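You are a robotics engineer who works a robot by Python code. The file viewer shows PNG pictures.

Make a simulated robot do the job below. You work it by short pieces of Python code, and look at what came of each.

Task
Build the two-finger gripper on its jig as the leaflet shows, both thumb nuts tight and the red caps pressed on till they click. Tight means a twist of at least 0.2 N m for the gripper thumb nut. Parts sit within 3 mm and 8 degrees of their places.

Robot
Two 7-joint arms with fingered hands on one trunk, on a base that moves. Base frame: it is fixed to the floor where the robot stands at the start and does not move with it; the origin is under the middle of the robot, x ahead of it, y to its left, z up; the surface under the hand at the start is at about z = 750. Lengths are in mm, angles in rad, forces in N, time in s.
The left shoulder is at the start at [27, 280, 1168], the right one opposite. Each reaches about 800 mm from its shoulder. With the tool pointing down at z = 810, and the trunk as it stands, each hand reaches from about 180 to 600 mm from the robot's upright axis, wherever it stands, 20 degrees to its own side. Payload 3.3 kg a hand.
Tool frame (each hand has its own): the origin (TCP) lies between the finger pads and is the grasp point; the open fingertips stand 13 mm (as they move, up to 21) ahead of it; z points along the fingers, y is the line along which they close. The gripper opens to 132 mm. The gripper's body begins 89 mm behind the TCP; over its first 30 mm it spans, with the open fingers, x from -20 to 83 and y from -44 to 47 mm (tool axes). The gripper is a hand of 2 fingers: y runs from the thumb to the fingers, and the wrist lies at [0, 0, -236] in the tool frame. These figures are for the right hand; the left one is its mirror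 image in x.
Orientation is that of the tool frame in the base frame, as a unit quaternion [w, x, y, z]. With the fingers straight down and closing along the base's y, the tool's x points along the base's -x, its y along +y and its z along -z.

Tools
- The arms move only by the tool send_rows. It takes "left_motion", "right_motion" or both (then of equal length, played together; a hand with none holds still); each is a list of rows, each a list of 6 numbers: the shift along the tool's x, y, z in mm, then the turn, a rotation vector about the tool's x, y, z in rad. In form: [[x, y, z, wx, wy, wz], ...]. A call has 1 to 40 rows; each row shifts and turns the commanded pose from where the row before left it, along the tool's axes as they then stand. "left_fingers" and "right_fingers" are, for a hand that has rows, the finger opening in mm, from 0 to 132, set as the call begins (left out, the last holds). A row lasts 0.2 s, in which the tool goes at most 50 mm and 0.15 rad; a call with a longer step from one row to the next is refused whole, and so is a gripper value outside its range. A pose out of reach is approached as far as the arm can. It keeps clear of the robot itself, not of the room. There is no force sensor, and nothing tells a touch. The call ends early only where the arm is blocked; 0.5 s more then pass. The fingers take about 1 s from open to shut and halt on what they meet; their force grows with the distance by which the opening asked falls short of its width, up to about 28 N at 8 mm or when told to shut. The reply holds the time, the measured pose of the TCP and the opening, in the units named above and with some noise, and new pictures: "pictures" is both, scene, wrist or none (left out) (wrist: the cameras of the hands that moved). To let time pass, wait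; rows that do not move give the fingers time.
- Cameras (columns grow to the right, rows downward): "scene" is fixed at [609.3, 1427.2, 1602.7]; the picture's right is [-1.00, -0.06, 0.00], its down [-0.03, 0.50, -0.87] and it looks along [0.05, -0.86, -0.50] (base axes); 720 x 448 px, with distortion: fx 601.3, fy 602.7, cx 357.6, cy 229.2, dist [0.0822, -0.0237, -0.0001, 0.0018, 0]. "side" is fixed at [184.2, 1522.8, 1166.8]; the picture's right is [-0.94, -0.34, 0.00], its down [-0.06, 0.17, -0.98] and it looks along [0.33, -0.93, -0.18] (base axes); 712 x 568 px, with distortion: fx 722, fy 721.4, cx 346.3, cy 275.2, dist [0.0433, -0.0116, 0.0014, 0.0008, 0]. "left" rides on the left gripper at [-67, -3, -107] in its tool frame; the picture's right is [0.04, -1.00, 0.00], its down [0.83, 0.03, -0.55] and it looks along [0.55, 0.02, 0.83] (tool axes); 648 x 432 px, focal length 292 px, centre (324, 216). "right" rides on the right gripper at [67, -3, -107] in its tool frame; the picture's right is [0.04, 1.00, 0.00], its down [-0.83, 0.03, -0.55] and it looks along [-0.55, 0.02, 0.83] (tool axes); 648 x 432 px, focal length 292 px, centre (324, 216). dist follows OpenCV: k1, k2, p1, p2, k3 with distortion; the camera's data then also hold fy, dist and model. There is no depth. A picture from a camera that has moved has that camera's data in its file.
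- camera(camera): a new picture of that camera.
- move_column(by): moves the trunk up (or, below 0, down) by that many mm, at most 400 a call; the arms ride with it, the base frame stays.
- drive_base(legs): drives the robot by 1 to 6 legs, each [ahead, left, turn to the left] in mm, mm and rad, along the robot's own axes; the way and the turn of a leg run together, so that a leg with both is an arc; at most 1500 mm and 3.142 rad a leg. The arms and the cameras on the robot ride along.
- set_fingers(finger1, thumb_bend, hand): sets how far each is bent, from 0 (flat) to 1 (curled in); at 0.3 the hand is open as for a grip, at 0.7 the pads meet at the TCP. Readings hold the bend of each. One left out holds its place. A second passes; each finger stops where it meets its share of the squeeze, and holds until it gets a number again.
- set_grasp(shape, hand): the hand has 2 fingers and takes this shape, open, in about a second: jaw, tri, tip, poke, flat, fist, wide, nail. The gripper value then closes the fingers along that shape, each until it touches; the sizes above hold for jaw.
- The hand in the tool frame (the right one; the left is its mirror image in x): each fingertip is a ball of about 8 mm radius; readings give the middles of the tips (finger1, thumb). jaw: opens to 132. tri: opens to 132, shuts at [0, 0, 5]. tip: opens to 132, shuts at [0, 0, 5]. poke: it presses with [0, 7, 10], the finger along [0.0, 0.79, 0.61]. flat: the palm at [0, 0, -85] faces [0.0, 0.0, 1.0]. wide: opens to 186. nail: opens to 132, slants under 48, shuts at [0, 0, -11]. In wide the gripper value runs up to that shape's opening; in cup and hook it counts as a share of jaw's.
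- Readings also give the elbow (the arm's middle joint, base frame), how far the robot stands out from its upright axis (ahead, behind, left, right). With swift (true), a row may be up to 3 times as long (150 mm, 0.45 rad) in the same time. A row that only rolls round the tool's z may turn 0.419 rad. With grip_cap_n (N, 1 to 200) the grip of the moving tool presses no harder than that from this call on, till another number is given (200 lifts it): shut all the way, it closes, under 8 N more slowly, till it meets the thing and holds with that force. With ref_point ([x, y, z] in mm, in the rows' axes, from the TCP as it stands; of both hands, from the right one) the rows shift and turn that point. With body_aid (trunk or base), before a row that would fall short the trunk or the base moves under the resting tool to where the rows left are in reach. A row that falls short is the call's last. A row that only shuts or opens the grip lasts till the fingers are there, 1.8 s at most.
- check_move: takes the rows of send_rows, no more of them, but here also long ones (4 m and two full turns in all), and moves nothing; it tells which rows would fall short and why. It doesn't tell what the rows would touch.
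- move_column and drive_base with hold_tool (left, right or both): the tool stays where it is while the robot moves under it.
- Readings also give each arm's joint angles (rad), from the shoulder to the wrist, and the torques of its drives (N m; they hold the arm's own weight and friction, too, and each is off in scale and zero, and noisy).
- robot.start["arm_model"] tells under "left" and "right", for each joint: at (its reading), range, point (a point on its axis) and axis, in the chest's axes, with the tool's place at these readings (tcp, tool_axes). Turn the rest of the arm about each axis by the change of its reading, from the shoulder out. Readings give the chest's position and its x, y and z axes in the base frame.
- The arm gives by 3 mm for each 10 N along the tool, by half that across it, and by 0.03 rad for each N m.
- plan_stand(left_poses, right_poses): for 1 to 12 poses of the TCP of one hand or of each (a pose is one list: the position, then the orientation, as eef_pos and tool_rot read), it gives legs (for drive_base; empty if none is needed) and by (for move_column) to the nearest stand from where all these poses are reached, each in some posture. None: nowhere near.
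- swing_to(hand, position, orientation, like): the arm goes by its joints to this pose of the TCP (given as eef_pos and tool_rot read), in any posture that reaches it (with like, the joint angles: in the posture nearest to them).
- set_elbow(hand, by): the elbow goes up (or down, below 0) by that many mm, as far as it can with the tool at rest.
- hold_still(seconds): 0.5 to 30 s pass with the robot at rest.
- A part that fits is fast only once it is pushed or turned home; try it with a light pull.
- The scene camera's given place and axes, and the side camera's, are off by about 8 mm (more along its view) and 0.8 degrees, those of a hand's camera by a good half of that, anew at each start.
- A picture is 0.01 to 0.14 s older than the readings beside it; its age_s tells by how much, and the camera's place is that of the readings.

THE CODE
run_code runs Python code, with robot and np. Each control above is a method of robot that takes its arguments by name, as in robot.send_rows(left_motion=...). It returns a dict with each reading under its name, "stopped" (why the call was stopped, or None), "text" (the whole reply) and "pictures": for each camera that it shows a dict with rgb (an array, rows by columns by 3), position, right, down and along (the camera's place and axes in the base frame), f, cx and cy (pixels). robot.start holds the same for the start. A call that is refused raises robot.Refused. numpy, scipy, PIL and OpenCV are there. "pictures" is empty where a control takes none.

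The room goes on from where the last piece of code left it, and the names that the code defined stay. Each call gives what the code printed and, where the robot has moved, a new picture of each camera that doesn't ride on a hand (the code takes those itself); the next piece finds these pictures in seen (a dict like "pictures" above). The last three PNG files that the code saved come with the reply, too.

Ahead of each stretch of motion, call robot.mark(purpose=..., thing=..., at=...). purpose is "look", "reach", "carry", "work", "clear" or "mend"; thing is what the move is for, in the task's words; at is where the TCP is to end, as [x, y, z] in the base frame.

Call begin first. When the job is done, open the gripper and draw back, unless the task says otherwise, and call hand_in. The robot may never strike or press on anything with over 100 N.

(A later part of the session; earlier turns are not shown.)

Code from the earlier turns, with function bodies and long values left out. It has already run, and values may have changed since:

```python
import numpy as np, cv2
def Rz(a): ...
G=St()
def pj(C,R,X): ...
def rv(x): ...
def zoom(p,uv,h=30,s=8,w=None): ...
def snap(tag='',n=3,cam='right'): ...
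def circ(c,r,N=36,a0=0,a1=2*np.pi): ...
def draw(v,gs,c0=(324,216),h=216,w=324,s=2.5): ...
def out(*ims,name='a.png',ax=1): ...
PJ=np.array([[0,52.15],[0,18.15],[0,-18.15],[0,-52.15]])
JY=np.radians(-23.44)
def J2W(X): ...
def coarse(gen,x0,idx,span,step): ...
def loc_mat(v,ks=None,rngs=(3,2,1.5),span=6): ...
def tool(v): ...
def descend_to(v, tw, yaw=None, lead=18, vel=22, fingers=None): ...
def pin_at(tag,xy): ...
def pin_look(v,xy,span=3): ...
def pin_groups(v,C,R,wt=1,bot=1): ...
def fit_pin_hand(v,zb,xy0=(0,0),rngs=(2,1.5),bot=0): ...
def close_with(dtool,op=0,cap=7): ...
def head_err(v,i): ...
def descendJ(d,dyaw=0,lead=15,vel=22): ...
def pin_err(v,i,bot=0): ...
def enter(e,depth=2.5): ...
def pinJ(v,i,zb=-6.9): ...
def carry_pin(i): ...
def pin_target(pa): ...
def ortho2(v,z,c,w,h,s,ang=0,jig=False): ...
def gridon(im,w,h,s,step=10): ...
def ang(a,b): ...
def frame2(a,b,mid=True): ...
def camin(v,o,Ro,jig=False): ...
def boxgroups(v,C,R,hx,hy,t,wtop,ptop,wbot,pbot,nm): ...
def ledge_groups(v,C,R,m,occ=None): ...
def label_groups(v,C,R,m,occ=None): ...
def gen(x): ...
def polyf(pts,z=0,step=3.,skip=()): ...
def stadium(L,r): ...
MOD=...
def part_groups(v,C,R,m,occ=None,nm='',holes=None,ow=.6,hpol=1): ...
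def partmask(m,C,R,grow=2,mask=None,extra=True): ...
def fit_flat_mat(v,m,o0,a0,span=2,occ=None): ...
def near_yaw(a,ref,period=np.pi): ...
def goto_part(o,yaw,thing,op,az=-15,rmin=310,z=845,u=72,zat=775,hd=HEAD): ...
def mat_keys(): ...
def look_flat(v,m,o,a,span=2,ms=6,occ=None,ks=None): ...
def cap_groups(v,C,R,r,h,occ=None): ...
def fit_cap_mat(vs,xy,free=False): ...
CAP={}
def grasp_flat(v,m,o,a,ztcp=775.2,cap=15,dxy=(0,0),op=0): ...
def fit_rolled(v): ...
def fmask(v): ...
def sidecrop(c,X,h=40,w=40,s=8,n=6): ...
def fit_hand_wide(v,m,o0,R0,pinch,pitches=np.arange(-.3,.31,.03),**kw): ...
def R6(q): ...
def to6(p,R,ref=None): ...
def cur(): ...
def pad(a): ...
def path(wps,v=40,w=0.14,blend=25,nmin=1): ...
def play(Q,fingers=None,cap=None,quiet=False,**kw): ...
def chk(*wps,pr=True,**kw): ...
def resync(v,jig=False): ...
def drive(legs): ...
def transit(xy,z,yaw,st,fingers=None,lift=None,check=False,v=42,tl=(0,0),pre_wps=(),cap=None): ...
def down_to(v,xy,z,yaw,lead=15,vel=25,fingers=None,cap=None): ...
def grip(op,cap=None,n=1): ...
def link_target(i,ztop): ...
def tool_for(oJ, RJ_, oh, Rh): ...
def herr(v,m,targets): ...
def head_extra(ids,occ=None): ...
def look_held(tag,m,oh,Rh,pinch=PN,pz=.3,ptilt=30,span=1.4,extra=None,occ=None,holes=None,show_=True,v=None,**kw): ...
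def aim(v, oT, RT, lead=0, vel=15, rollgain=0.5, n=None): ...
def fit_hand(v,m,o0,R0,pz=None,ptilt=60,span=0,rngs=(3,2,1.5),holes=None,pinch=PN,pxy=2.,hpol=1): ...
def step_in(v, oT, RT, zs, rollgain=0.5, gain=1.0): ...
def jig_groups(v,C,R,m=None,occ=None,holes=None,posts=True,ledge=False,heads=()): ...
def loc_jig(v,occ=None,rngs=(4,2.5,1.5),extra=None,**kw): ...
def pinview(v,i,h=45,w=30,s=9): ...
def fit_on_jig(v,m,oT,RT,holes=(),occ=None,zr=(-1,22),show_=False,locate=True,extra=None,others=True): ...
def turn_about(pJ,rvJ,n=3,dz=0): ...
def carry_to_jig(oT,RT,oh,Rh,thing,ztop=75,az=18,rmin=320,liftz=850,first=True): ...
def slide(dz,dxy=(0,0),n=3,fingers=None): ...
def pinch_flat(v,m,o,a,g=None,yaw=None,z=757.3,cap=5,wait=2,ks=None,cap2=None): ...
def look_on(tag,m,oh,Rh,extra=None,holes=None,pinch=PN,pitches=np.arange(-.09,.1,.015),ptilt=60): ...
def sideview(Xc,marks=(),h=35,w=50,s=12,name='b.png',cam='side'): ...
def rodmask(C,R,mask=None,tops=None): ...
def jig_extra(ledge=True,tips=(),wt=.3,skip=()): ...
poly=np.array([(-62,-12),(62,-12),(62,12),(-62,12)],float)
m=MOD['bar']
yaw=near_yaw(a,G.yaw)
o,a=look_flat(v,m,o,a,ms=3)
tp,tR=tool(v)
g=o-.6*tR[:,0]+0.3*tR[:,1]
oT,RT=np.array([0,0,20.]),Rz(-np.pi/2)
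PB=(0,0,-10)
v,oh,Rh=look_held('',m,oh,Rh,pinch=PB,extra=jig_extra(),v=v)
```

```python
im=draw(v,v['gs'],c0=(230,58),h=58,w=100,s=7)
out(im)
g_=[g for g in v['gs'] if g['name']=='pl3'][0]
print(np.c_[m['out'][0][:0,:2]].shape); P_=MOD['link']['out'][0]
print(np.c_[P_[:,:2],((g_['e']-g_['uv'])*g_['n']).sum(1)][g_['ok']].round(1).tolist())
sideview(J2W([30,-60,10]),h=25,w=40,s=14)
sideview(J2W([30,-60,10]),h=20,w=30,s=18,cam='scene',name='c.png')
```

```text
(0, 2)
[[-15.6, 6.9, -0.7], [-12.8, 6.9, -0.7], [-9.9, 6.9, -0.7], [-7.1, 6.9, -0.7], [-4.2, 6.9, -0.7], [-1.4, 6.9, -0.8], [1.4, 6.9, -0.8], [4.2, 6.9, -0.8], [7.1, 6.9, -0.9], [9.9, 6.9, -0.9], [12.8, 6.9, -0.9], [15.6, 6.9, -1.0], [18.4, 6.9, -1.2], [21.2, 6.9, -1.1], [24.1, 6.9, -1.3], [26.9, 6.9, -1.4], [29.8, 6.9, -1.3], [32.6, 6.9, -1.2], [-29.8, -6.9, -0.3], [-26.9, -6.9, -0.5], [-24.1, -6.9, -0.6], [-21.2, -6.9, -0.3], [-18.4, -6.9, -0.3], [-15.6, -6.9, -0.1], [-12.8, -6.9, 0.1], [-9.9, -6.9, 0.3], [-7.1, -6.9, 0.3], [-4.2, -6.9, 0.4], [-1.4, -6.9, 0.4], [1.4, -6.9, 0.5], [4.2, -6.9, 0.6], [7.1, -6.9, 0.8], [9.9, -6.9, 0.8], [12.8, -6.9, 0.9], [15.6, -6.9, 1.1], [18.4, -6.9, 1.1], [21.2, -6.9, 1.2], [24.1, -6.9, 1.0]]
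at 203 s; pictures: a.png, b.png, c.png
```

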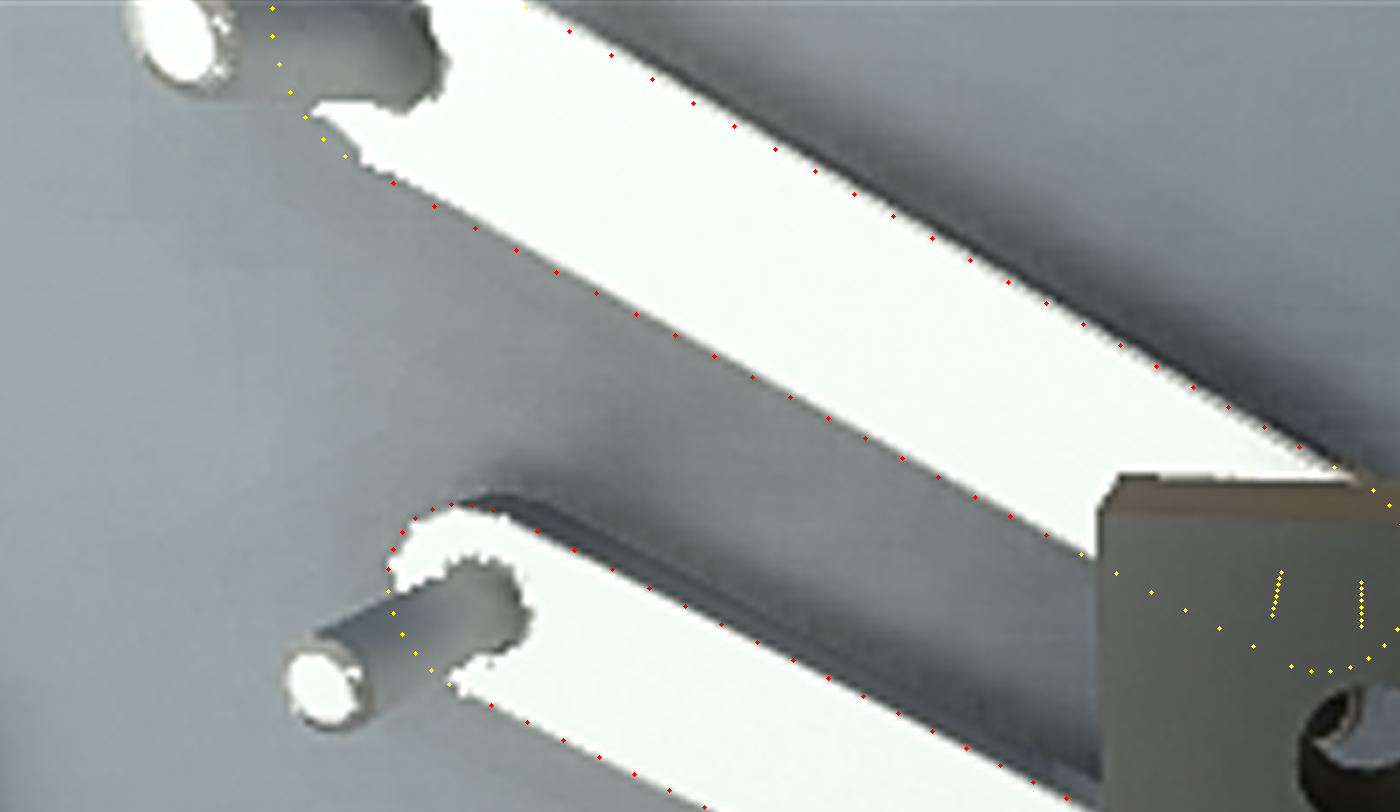

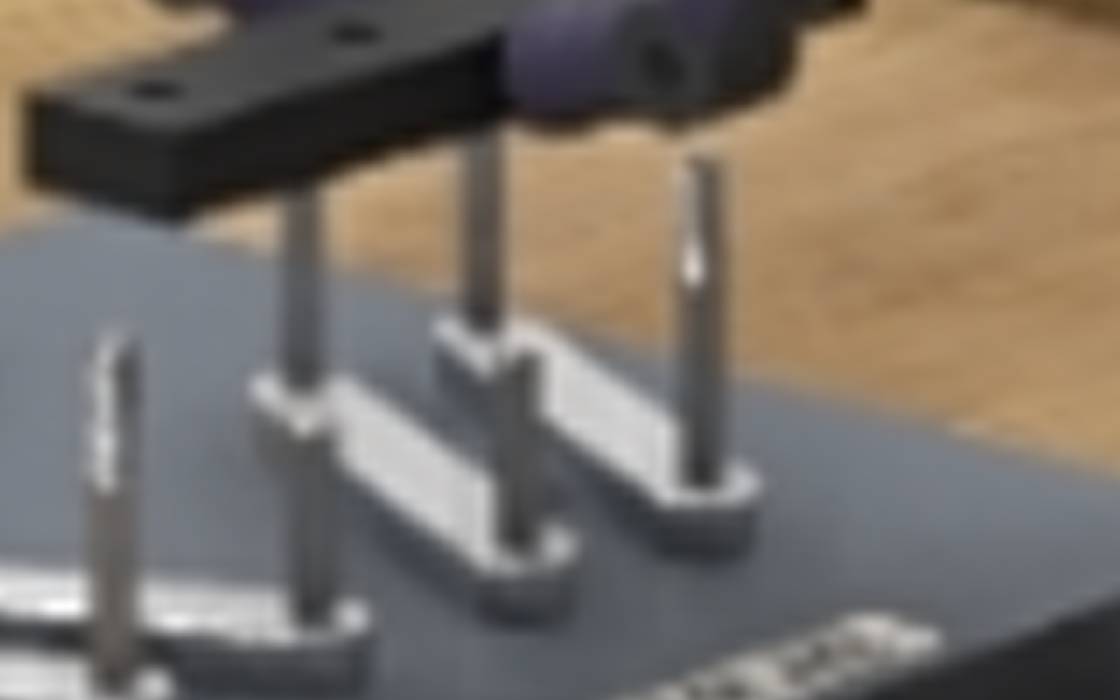

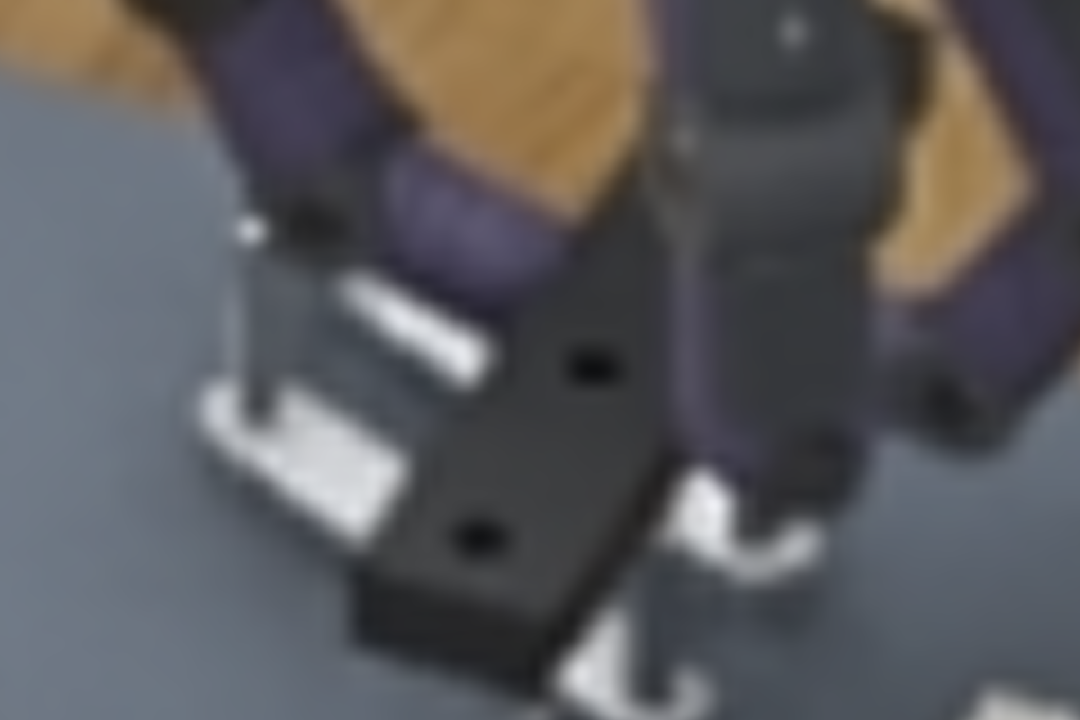

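```python
G.zp=(-15.3,.5)
aim(v,np.r_[oT[:2]+[0,-.5],65.5],RT,lead=5,rollgain=1)
v,oh,Rh=look_held('bar near',m,oh,Rh,pinch=PB,extra=jig_extra(wt=.15))
E=herr(v,m,PJ)
```

```text
t 204.6 cmd [554.52 414.44 820.17] yaw 66.5 err [ 1.68  1.76 -0.37] rot(mrad) [ 6. -2.  2.] open 19.6 tips [[-0.3, 17.4, -12.4], [-0.1, -18.9, -11.8]] 
   q [ 1.73  0.09 -1.91  2.   -1.22 -0.02  1.04] tq [15.27, -0.42, 4.05, 0.25, 0.03, 0.03, -0.06]
h0 n28 -0.06/0.13  h1 n28 -0.05/0.09  h2 n28 -0.01/0.11  h3 n24 +0.03/0.14  out n85 -0.01/0.17
in hand o [ -0.16  -0.93 -15.31] zp -15.31 pitch 5 roll 3 change [-0.02  0.    0.02] [ 0.4 -0.6 -0. ]
e-x n40 -0.03/0.08  e+x n38 -0.06/0.09  e+y n22 -0.01/0.18  lab n22 -0.08/0.25  ledge n54 +0.03/0.19  pl0 n2 +0.18/0.06  pl1 n42 -0.34/0.46  pl2 n17 -0.20/0.12  pl3 n36 -0.87/0.91
jig fit d [-1.03 -1.79 -0.46  0.25 -3.51 -0.42] sd [0.17 0.12 0.1  0.6  0.78 0.43] 
  tcpJ [-0.84  0.31 49.41] tool-cmd [ 0.53  0.87 -0.76] [ 2.4 -4.6  1.8]
hole bottoms - pins: [[0.04, 0.52, 52.97], [0.1, 0.52, 52.81], [0.17, 0.52, 52.64], [0.23, 0.52, 52.49]] tilt mrad [-5.  4.]
at 205 s; pictures: scene, side, a.png
```

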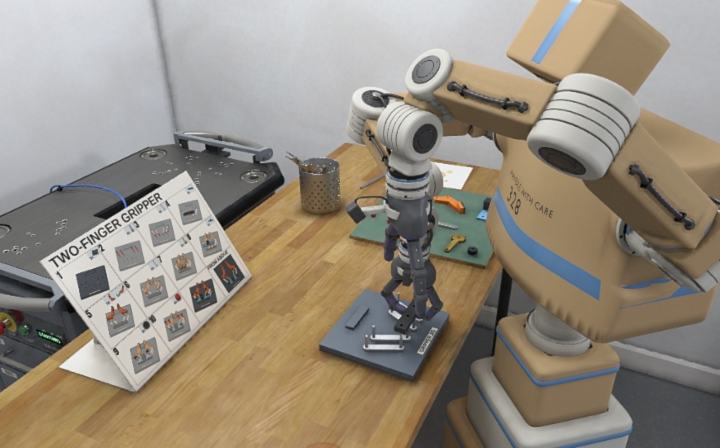

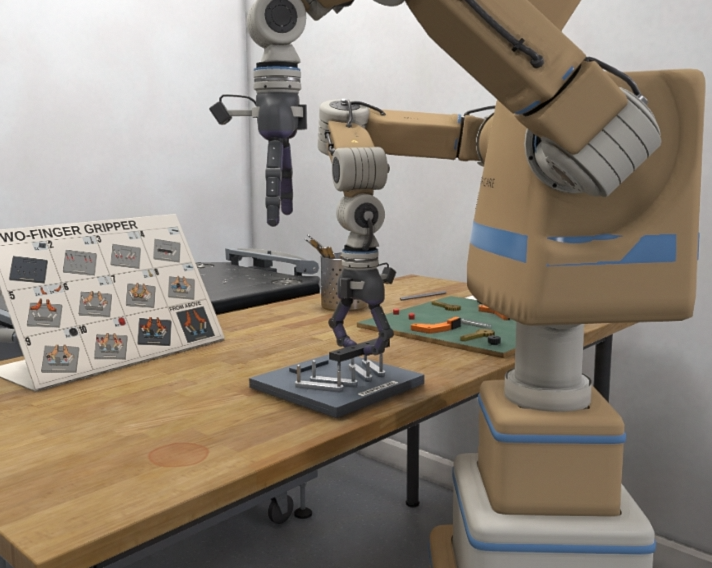

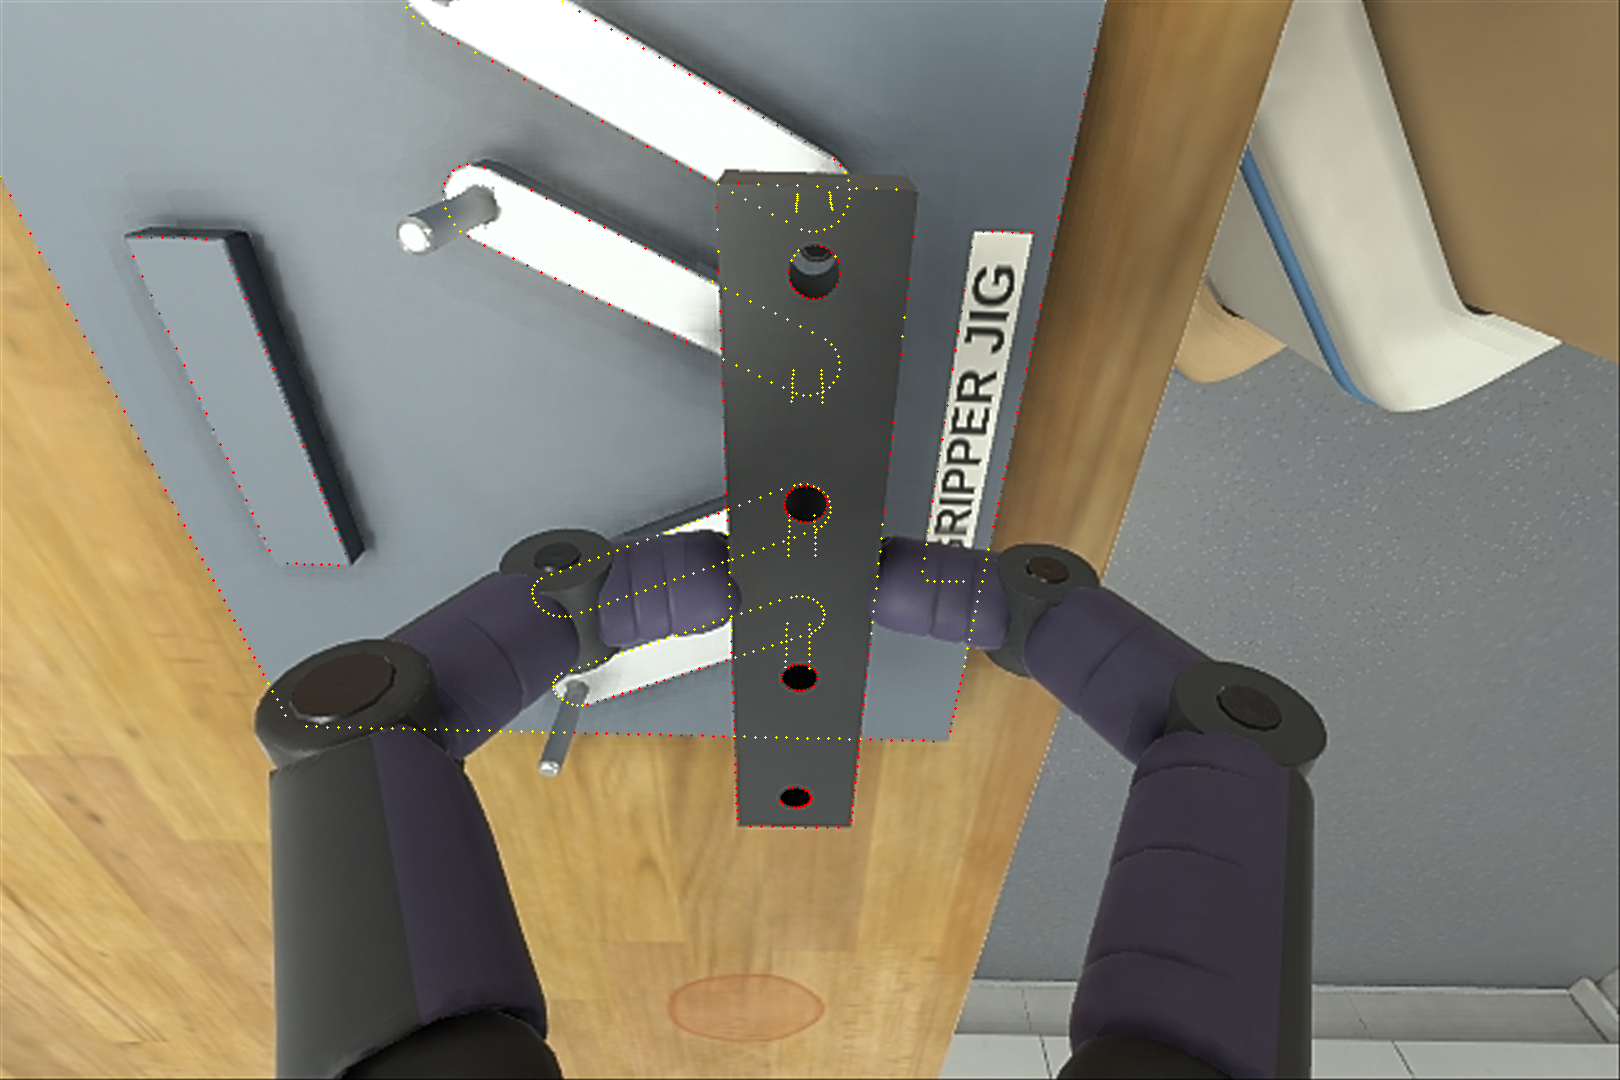

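```python
def holeview(v,q,zt,part=None,h=18,s=22,name='b.png',rs=((2,0),(3,-1))):
    c=pj(v['CJ'],v['RJ'],np.r_[q,zt+4]); im=zoom(v,c,h,s).copy(); im=(255*(im/255.)**.6).astype(np.uint8)
    for r_,dz in rs:
        for u in pj(v['CJ'],v['RJ'],circ([*q,zt+dz],r_,24)[0]): cv2.circle(im,tuple(((u-c+h)*s).round().astype(int).tolist()),2,(255,0,0),-1)
    if part is not None:
        o,R=v['pJ']; mm,i=part
        for z in (0,-mm['t']):
            for u in pj(v['CJ'],v['RJ'],o+circ([*mm['holes'][i],z],3.25,24)[0]@R.T): cv2.circle(im,tuple(((u-c+h)*s).round().astype(int).tolist()),2,(0,255,0),-1)
    out(im,name=name)
holeview(v,PJ[3],50,(m,3))
```

```text
at 205 s; pictures: b.png
```

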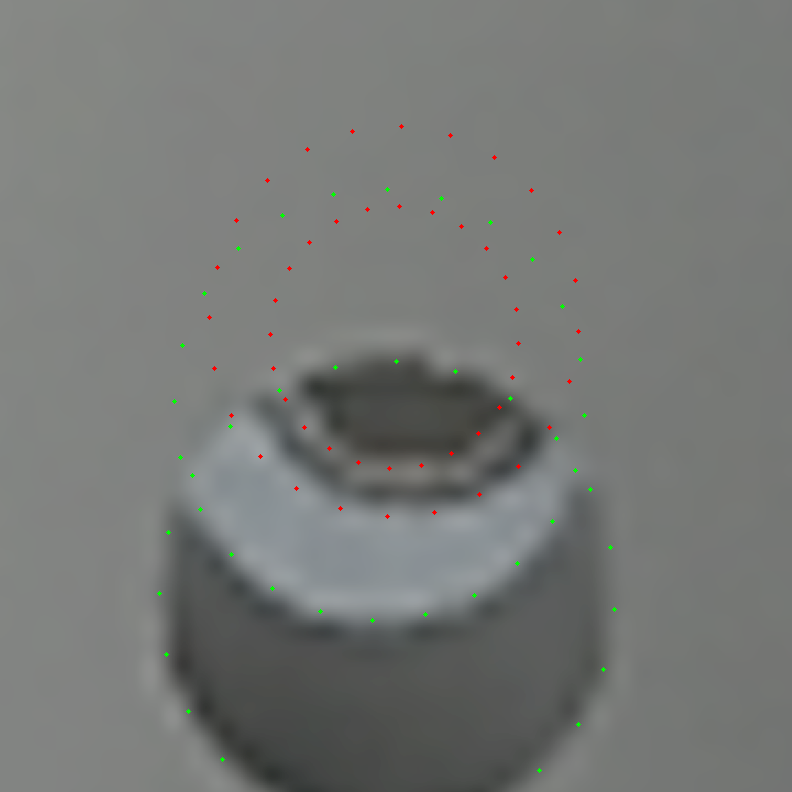

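```python
v0=v
slide(-9,(-.25,-.55),n=4)
v,oh,Rh=look_on('bar on outer',m,oh,Rh,extra=jig_extra(wt=.15),holes=[1,2],pinch=PB,pitches=np.arange(-.06,.07,.015))
E=herr(v,m,PJ)
```

```text
t 205.7 cmd [554.07 414.04 811.17] yaw 66.5 err [ 1.13  0.96 -1.17] rot(mrad) [ 6. -2.  2.] open 19.6 tips [[-0.3, 17.4, -12.4], [-0.1, -18.9, -11.8]] 
   q [ 1.71  0.08 -1.92  1.99 -1.22 -0.04  1.03] tq [15.62, -0.49, 4.53, 1.29, 0.07, -0.01, 0.01]
coarse 89.83185059668833 0.0 [ 0.    0.   -0.01]
h1 n28 -0.03/0.13  h2 n28 -0.03/0.07  out n72 -0.02/0.19
in hand o [ -0.13  -0.95 -15.3 ] zp -15.30 pitch 10 roll -4 change [-0.    0.02  0.01] [-7.2 -5.   1.9]
h1 n28 -0.03/0.13  h2 n28 -0.03/0.07  out n72 -0.02/0.19
in hand o [ -0.13  -0.95 -15.3 ] zp -15.30 pitch 10 roll -4 change [-0. -0.  0.] [ 0. -0.  0.]
e-x n41 -0.02/0.10  e+x n34 -0.11/0.07  e+y n22 -0.02/0.10  lab n21 -0.16/0.09  ledge n54 +0.10/0.17  pl1 n43 -0.43/0.46  pl2 n30 +0.05/0.43  pl3 n34 -1.03/0.60
jig fit d [-1.33 -1.05  0.43  1.03 -3.04 -0.82] sd [0.15 0.11 0.1  0.57 0.73 0.42] 
  tcpJ [-1.6  -0.52 40.74] tool-cmd [-0.04  0.81 -0.43] [ 3.2 -4.5  1.6]
hole bottoms - pins: [[-0.68, -0.28, 44.58], [-0.68, -0.28, 44.23], [-0.69, -0.27, 43.85], [-0.7, -0.27, 43.5]] tilt mrad [-10.  -4.]
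at 206 s; pictures: scene, side, a.png
```

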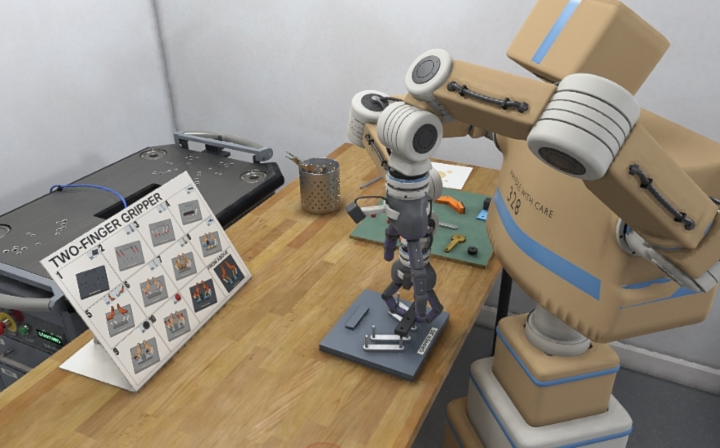

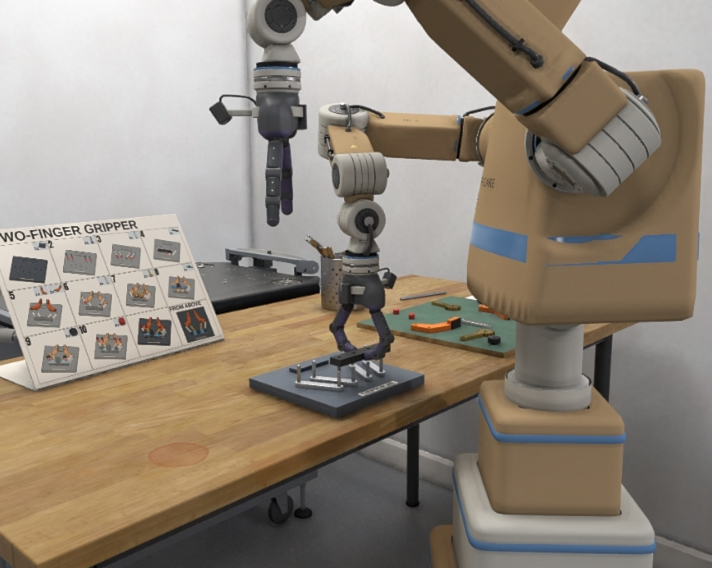

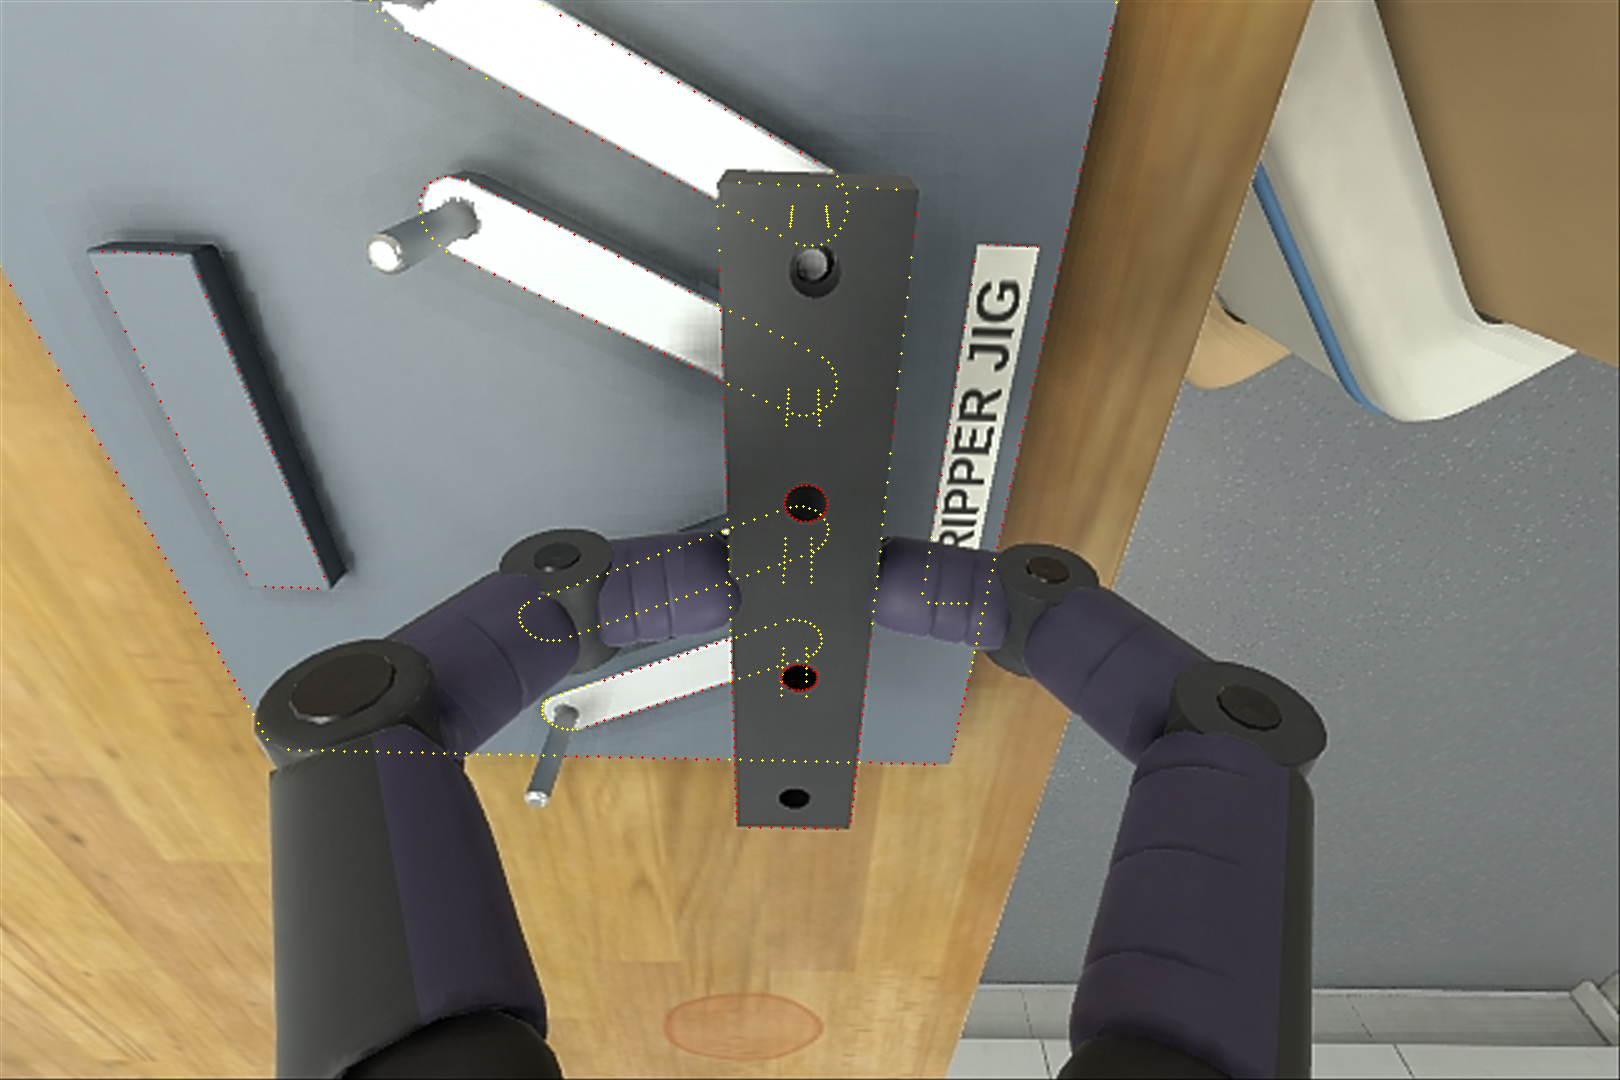

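```python
slide(-14.5,(.3,0),n=4)
v,oh,Rh=look_on('bar on all',m,oh,Rh,extra=jig_extra(wt=.15),holes=[1,2],pinch=PB,pitches=np.arange(-.06,.07,.015))
E=herr(v,m,PJ)
```

```text
t 206.8 cmd [554.35 413.92 796.67] yaw 66.5 err [1.65 2.38 0.53] rot(mrad) [ 3. -2.  2.] open 19.6 tips [[0.5, 15.4, -12.2], [-0.1, -18.9, -11.8]] 
   q [ 1.68  0.08 -1.94  1.96 -1.2  -0.07  1.01] tq [15.48, -0.94, 4.04, 0.65, 0.19, 0.0, -0.01]
coarse 37.540380188116885 0.06 [-0.7   0.   -0.01]
h1 n28 -0.09/0.08  h2 n28 -0.08/0.15  out n61 -0.04/0.18
in hand o [ -0.17  -0.96 -15.2 ] zp -15.19 pitch 27 roll 7 change [ 0.57 -0.06  0.16] [ 10.5 -77.   -0.1]
h1 n28 -0.09/0.08  h2 n28 -0.07/0.15  out n59 -0.03/0.18
in hand o [ -0.19  -0.95 -15.18] zp -15.16 pitch 27 roll 6 change [-0.02  0.01  0.03] [-0.7 -0.4  0.1]
e-x n41 -0.00/0.08  e+x n30 -0.10/0.12  e+y n25 +0.04/0.12  lab n19 -0.20/0.18  ledge n54 +0.20/0.30  pl1 n42 -0.48/0.60  pl2 n36 +0.19/0.54  pl3 n32 -1.17/0.34
jig fit d [-1.73 -1.94 -0.2   2.51 -3.2  -1.37] sd [0.13 0.09 0.09 0.5  0.65 0.39] 
  tcpJ [-1.54 -0.18 27.35] tool-cmd [-0.13  1.22  0.67] [ 3.  -5.   0.7]
hole bottoms - pins: [[-0.46, 0.31, 31.97], [-0.5, 0.32, 31.03], [-0.54, 0.33, 30.02], [-0.57, 0.35, 29.08]] tilt mrad [-28.   6.]
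at 207 s; pictures: scene, side, a.png
```

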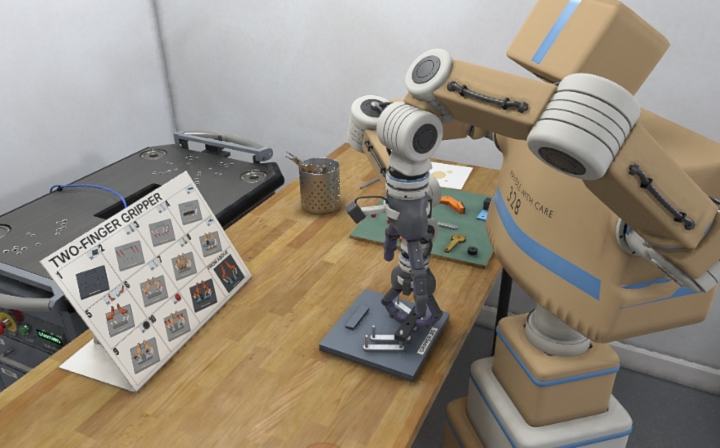

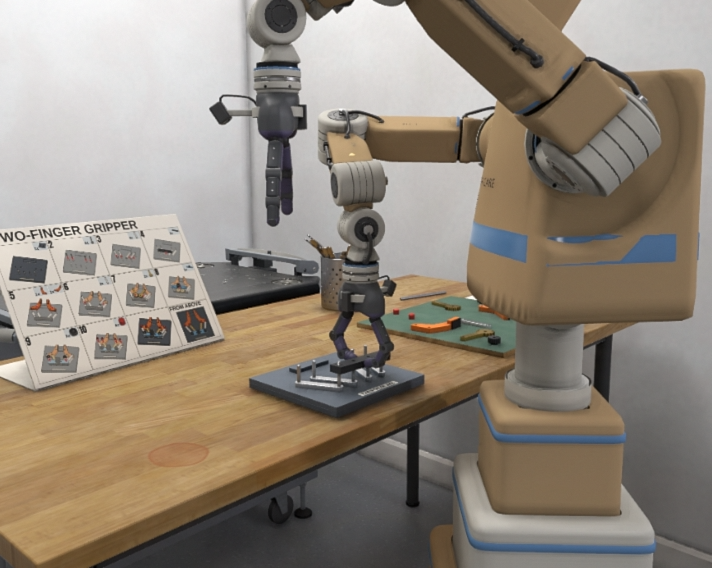

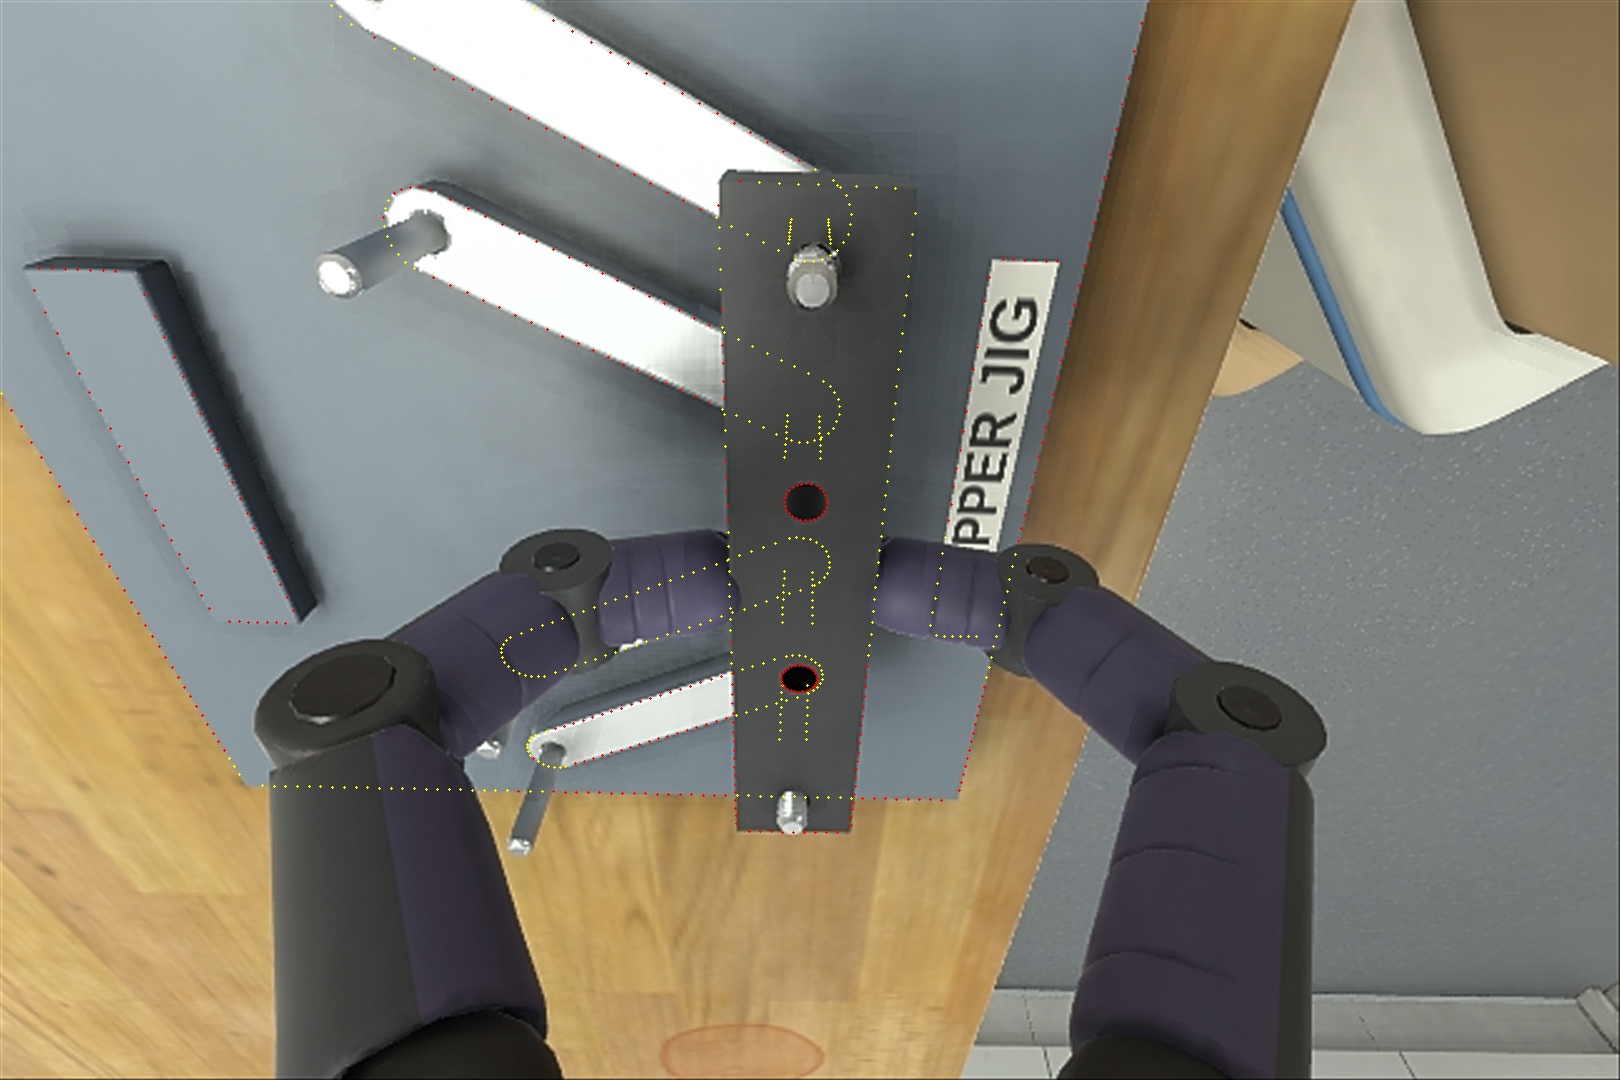

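```python
def slide_turn(pJ,rvJ,dz,dxy=(0,0),n=4):
    pW=J2W(pJ); Q=[]; p0,R0=G.p.copy(),G.R.copy(); d=Rz(JY)@np.r_[dxy,0]
    w=np.minimum(1,np.minimum((np.arange(n)+1)/1.5,(n-np.arange(n))/1.5)); w=np.cumsum(w)/w.sum()
    for k,wk in enumerate(w):
        D=rv(Rz(JY)@np.array(rvJ)*min(1,(k+1)/2)); Q.append(to6(pW+D@(p0-pW)+d+[0,0,dz*wk],D@R0))
    return play(Q)
resync(v,True)
# far end (+yJ) is high: turn about +xJ by a negative angle
slide_turn(v['pJ'][0]-[0,0,6],(-.028,0,0),-12,(.1,-.4))
v,oh,Rh=look_on('bar slide',m,oh,Rh,extra=jig_extra(wt=.15),holes=[],pinch=PB,pitches=np.arange(-.05,.051,.005))
E=herr(v,m,PJ)
```

```text
t 207.9 cmd [554.04 414.5  785.35] yaw 66.5 err [1.26 1.5  0.15] rot(mrad) [-0.  6.  1.] open 19.6 tips [[0.5, 15.4, -12.2], [-0.1, -18.9, -11.8]] 
   q [ 1.65  0.06 -1.96  1.91 -1.2  -0.06  0.98] tq [15.49, -1.05, 4.19, 1.35, -0.01, 0.03, -0.04]
coarse 29.4264492638273 -0.010000000000000023 [ 1.4   0.   -0.01]
out n66 -0.04/0.22
in hand o [  1.12  -0.93 -15.51] zp -15.54 pitch 33 roll 9 change [-0.12  0.01 -0.33] [ 2.7  3.5 -0.6]
out n66 -0.04/0.22
in hand o [  1.12  -0.93 -15.51] zp -15.54 pitch 33 roll 9 change [0. 0. 0.] [-0.3  0.1 -0. ]
e-x n40 -0.05/0.06  e+x n28 -0.10/0.14  e+y n32 +0.03/0.21  lab n21 -0.21/0.25  ledge n49 +0.29/0.36  pl0 n14 -0.22/0.05  pl1 n43 -0.46/0.71  pl2 n40 +0.05/0.45  pl3 n29 -1.17/0.45
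jig fit d [-0.77 -2.23 -0.52  3.73 -2.3  -1.46] sd [0.11 0.08 0.08 0.45 0.57 0.37] 
  tcpJ [-1.27 -0.66 15.31] tool-cmd [ 0.23  0.09 -0.05] [ 2.8  2.2 -0.4]
hole bottoms - pins: [[-0.19, -1.3, 19.25], [-0.22, -1.3, 18.98], [-0.24, -1.3, 18.7], [-0.27, -1.29, 18.43]] tilt mrad [-8.  6.]
at 208 s; pictures: scene, side, a.png
```

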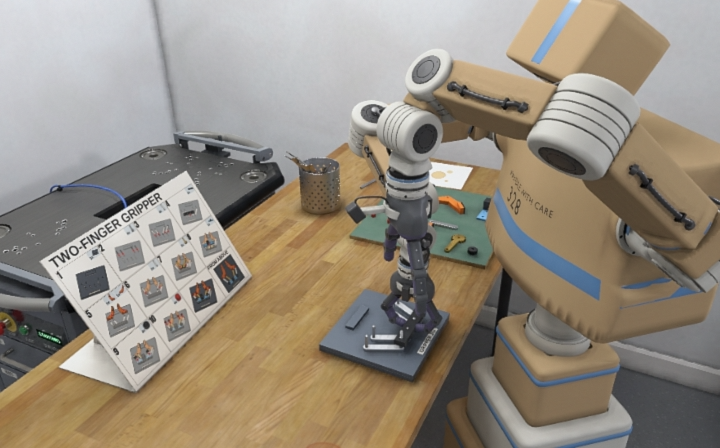

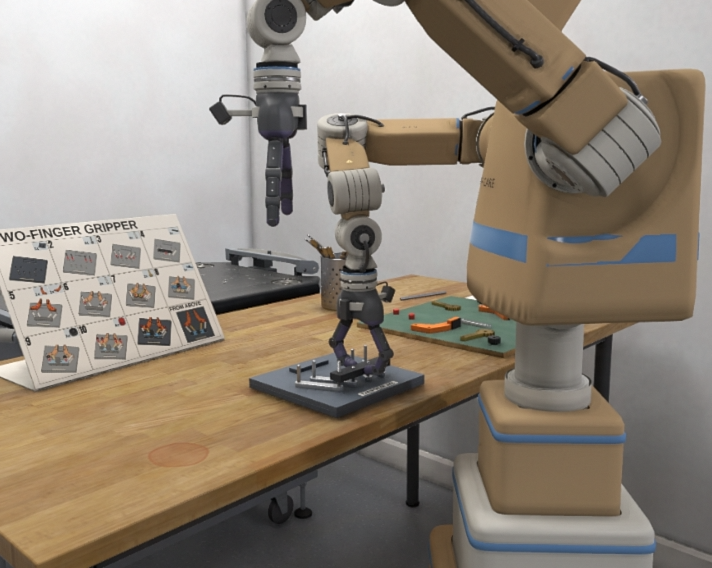

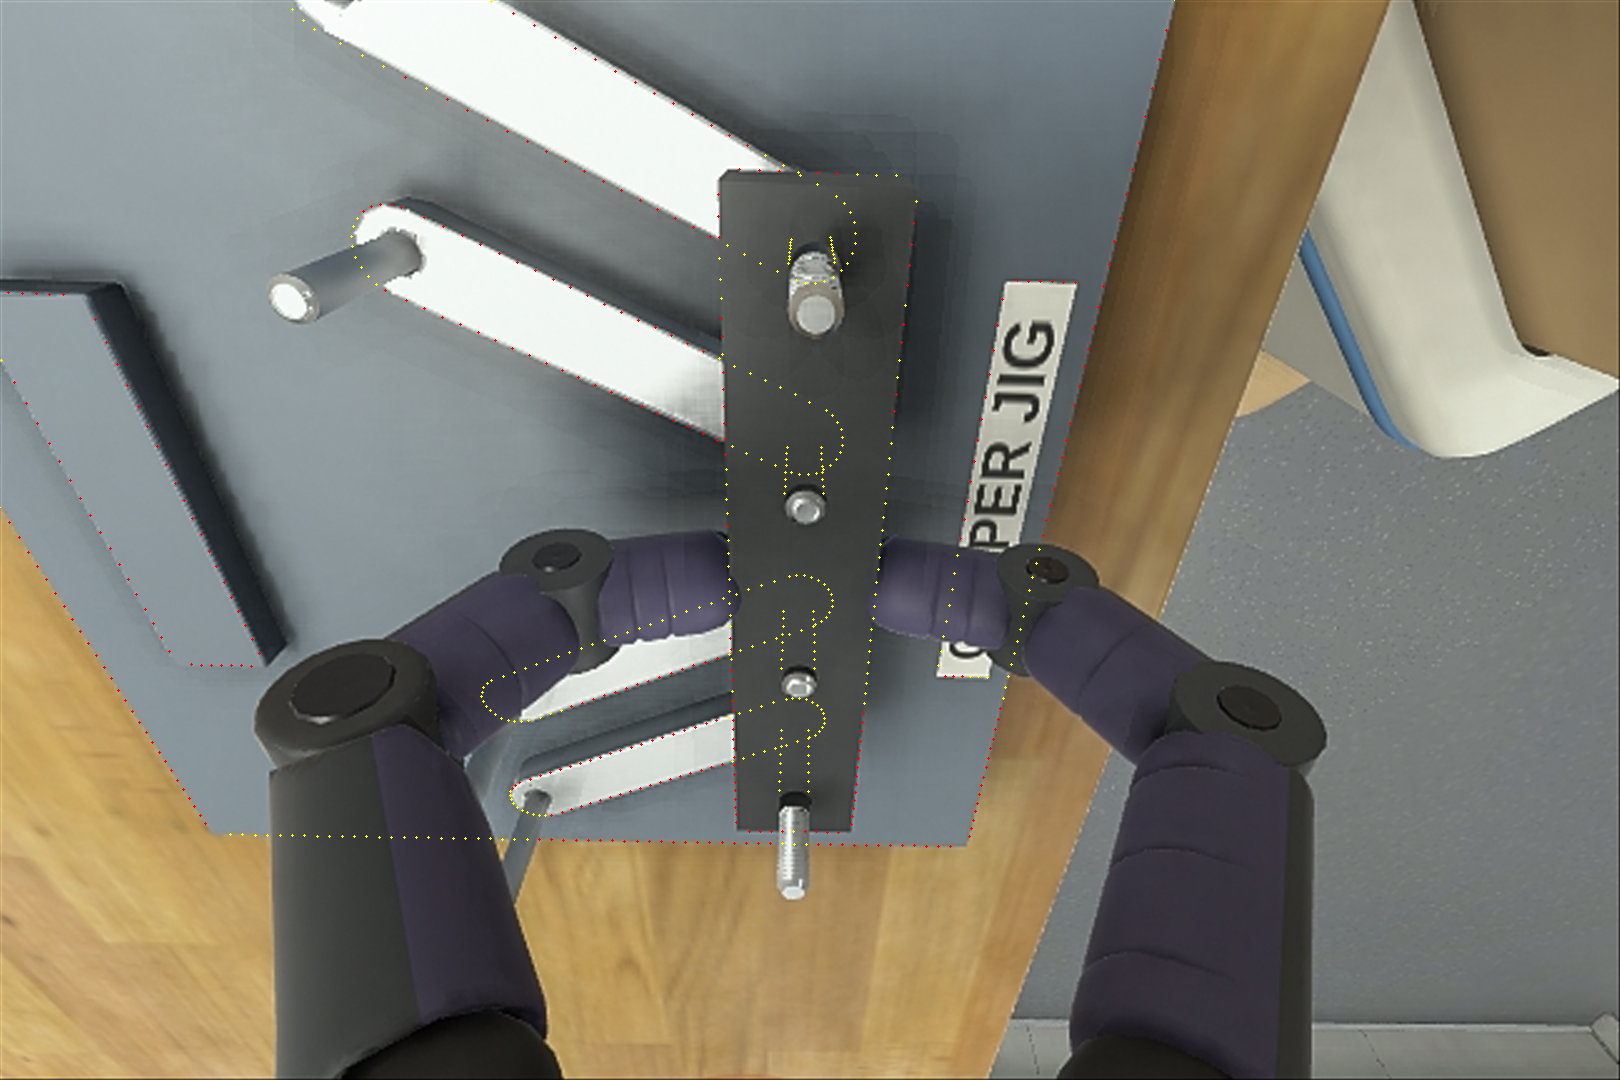

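```python
slide(-10.3,n=3)
robot.mark(purpose='clear',thing='spacer bar',at=(G.p+[0,0,70]).tolist())
grip(33,5)
vr=snap('bar released'); G.postz=[20]*4; G.heldmask=None
m['out']=polyf(poly,step=2.5,skip=(1,))
o_,R_=fit_on_jig(vr,m,oT,RT,zr=(-1,8),extra=jig_extra(wt=.15))
sideview(J2W([0,0,20]),h=30,w=45,s=12)
```

```text
t 208.8 cmd [554.04 414.5  775.05] yaw 66.5 err [ 1.36  1.7  -1.15] rot(mrad) [1. 7. 1.] open 19.3 tips [[0.5, 15.4, -12.2], [-0.1, -18.9, -11.8]] 
   q [ 1.62  0.05 -1.98  1.89 -1.19 -0.08  0.96] tq [15.63, -1.2, 4.33, 1.58, 0.36, 0.16, 0.0]
t 210.0 cmd [554.04 414.5  775.05] yaw 66.5 err [ 0.26  1.5  -1.45] rot(mrad) [4. 4. 1.] open 31.3 tips [[0.2, 24.0, -11.1], [-0.3, -25.3, -12.5]] 
   q [ 1.62  0.05 -1.98  1.89 -1.19 -0.08  0.96] tq [15.99, -0.93, 4.24, 1.05, 0.02, -0.02, 0.06]
e-x n44 -0.03/0.10  e+x n23 -0.10/0.15  e+y n33 -0.02/0.13  lab n25 -0.15/0.28  ledge n35 +0.29/0.49  pl0 n35 -0.07/0.29  pl1 n43 -0.46/0.71  pl2 n47 +0.04/0.52  pl3 n29 -1.38/0.22
jig fit d [-0.53 -2.04 -0.01  1.52 -2.12 -1.16] sd [0.1  0.08 0.07 0.42 0.55 0.37] 
  tcpJ [-1.46 -1.13  4.4 ] tool-cmd [-0.13 -0.26 -0.65] [ 3.   2.1 -0.1]
out n88 -0.03/0.22
on jig: dz -0.11 pitch -1 roll 1 mrad; holes dz [np.float64(-0.17), np.float64(-0.13), np.float64(-0.09), np.float64(-0.04)] sd [0.13 0.24 1.15]
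at 210 s; pictures: scene, side, a.png, b.png
```

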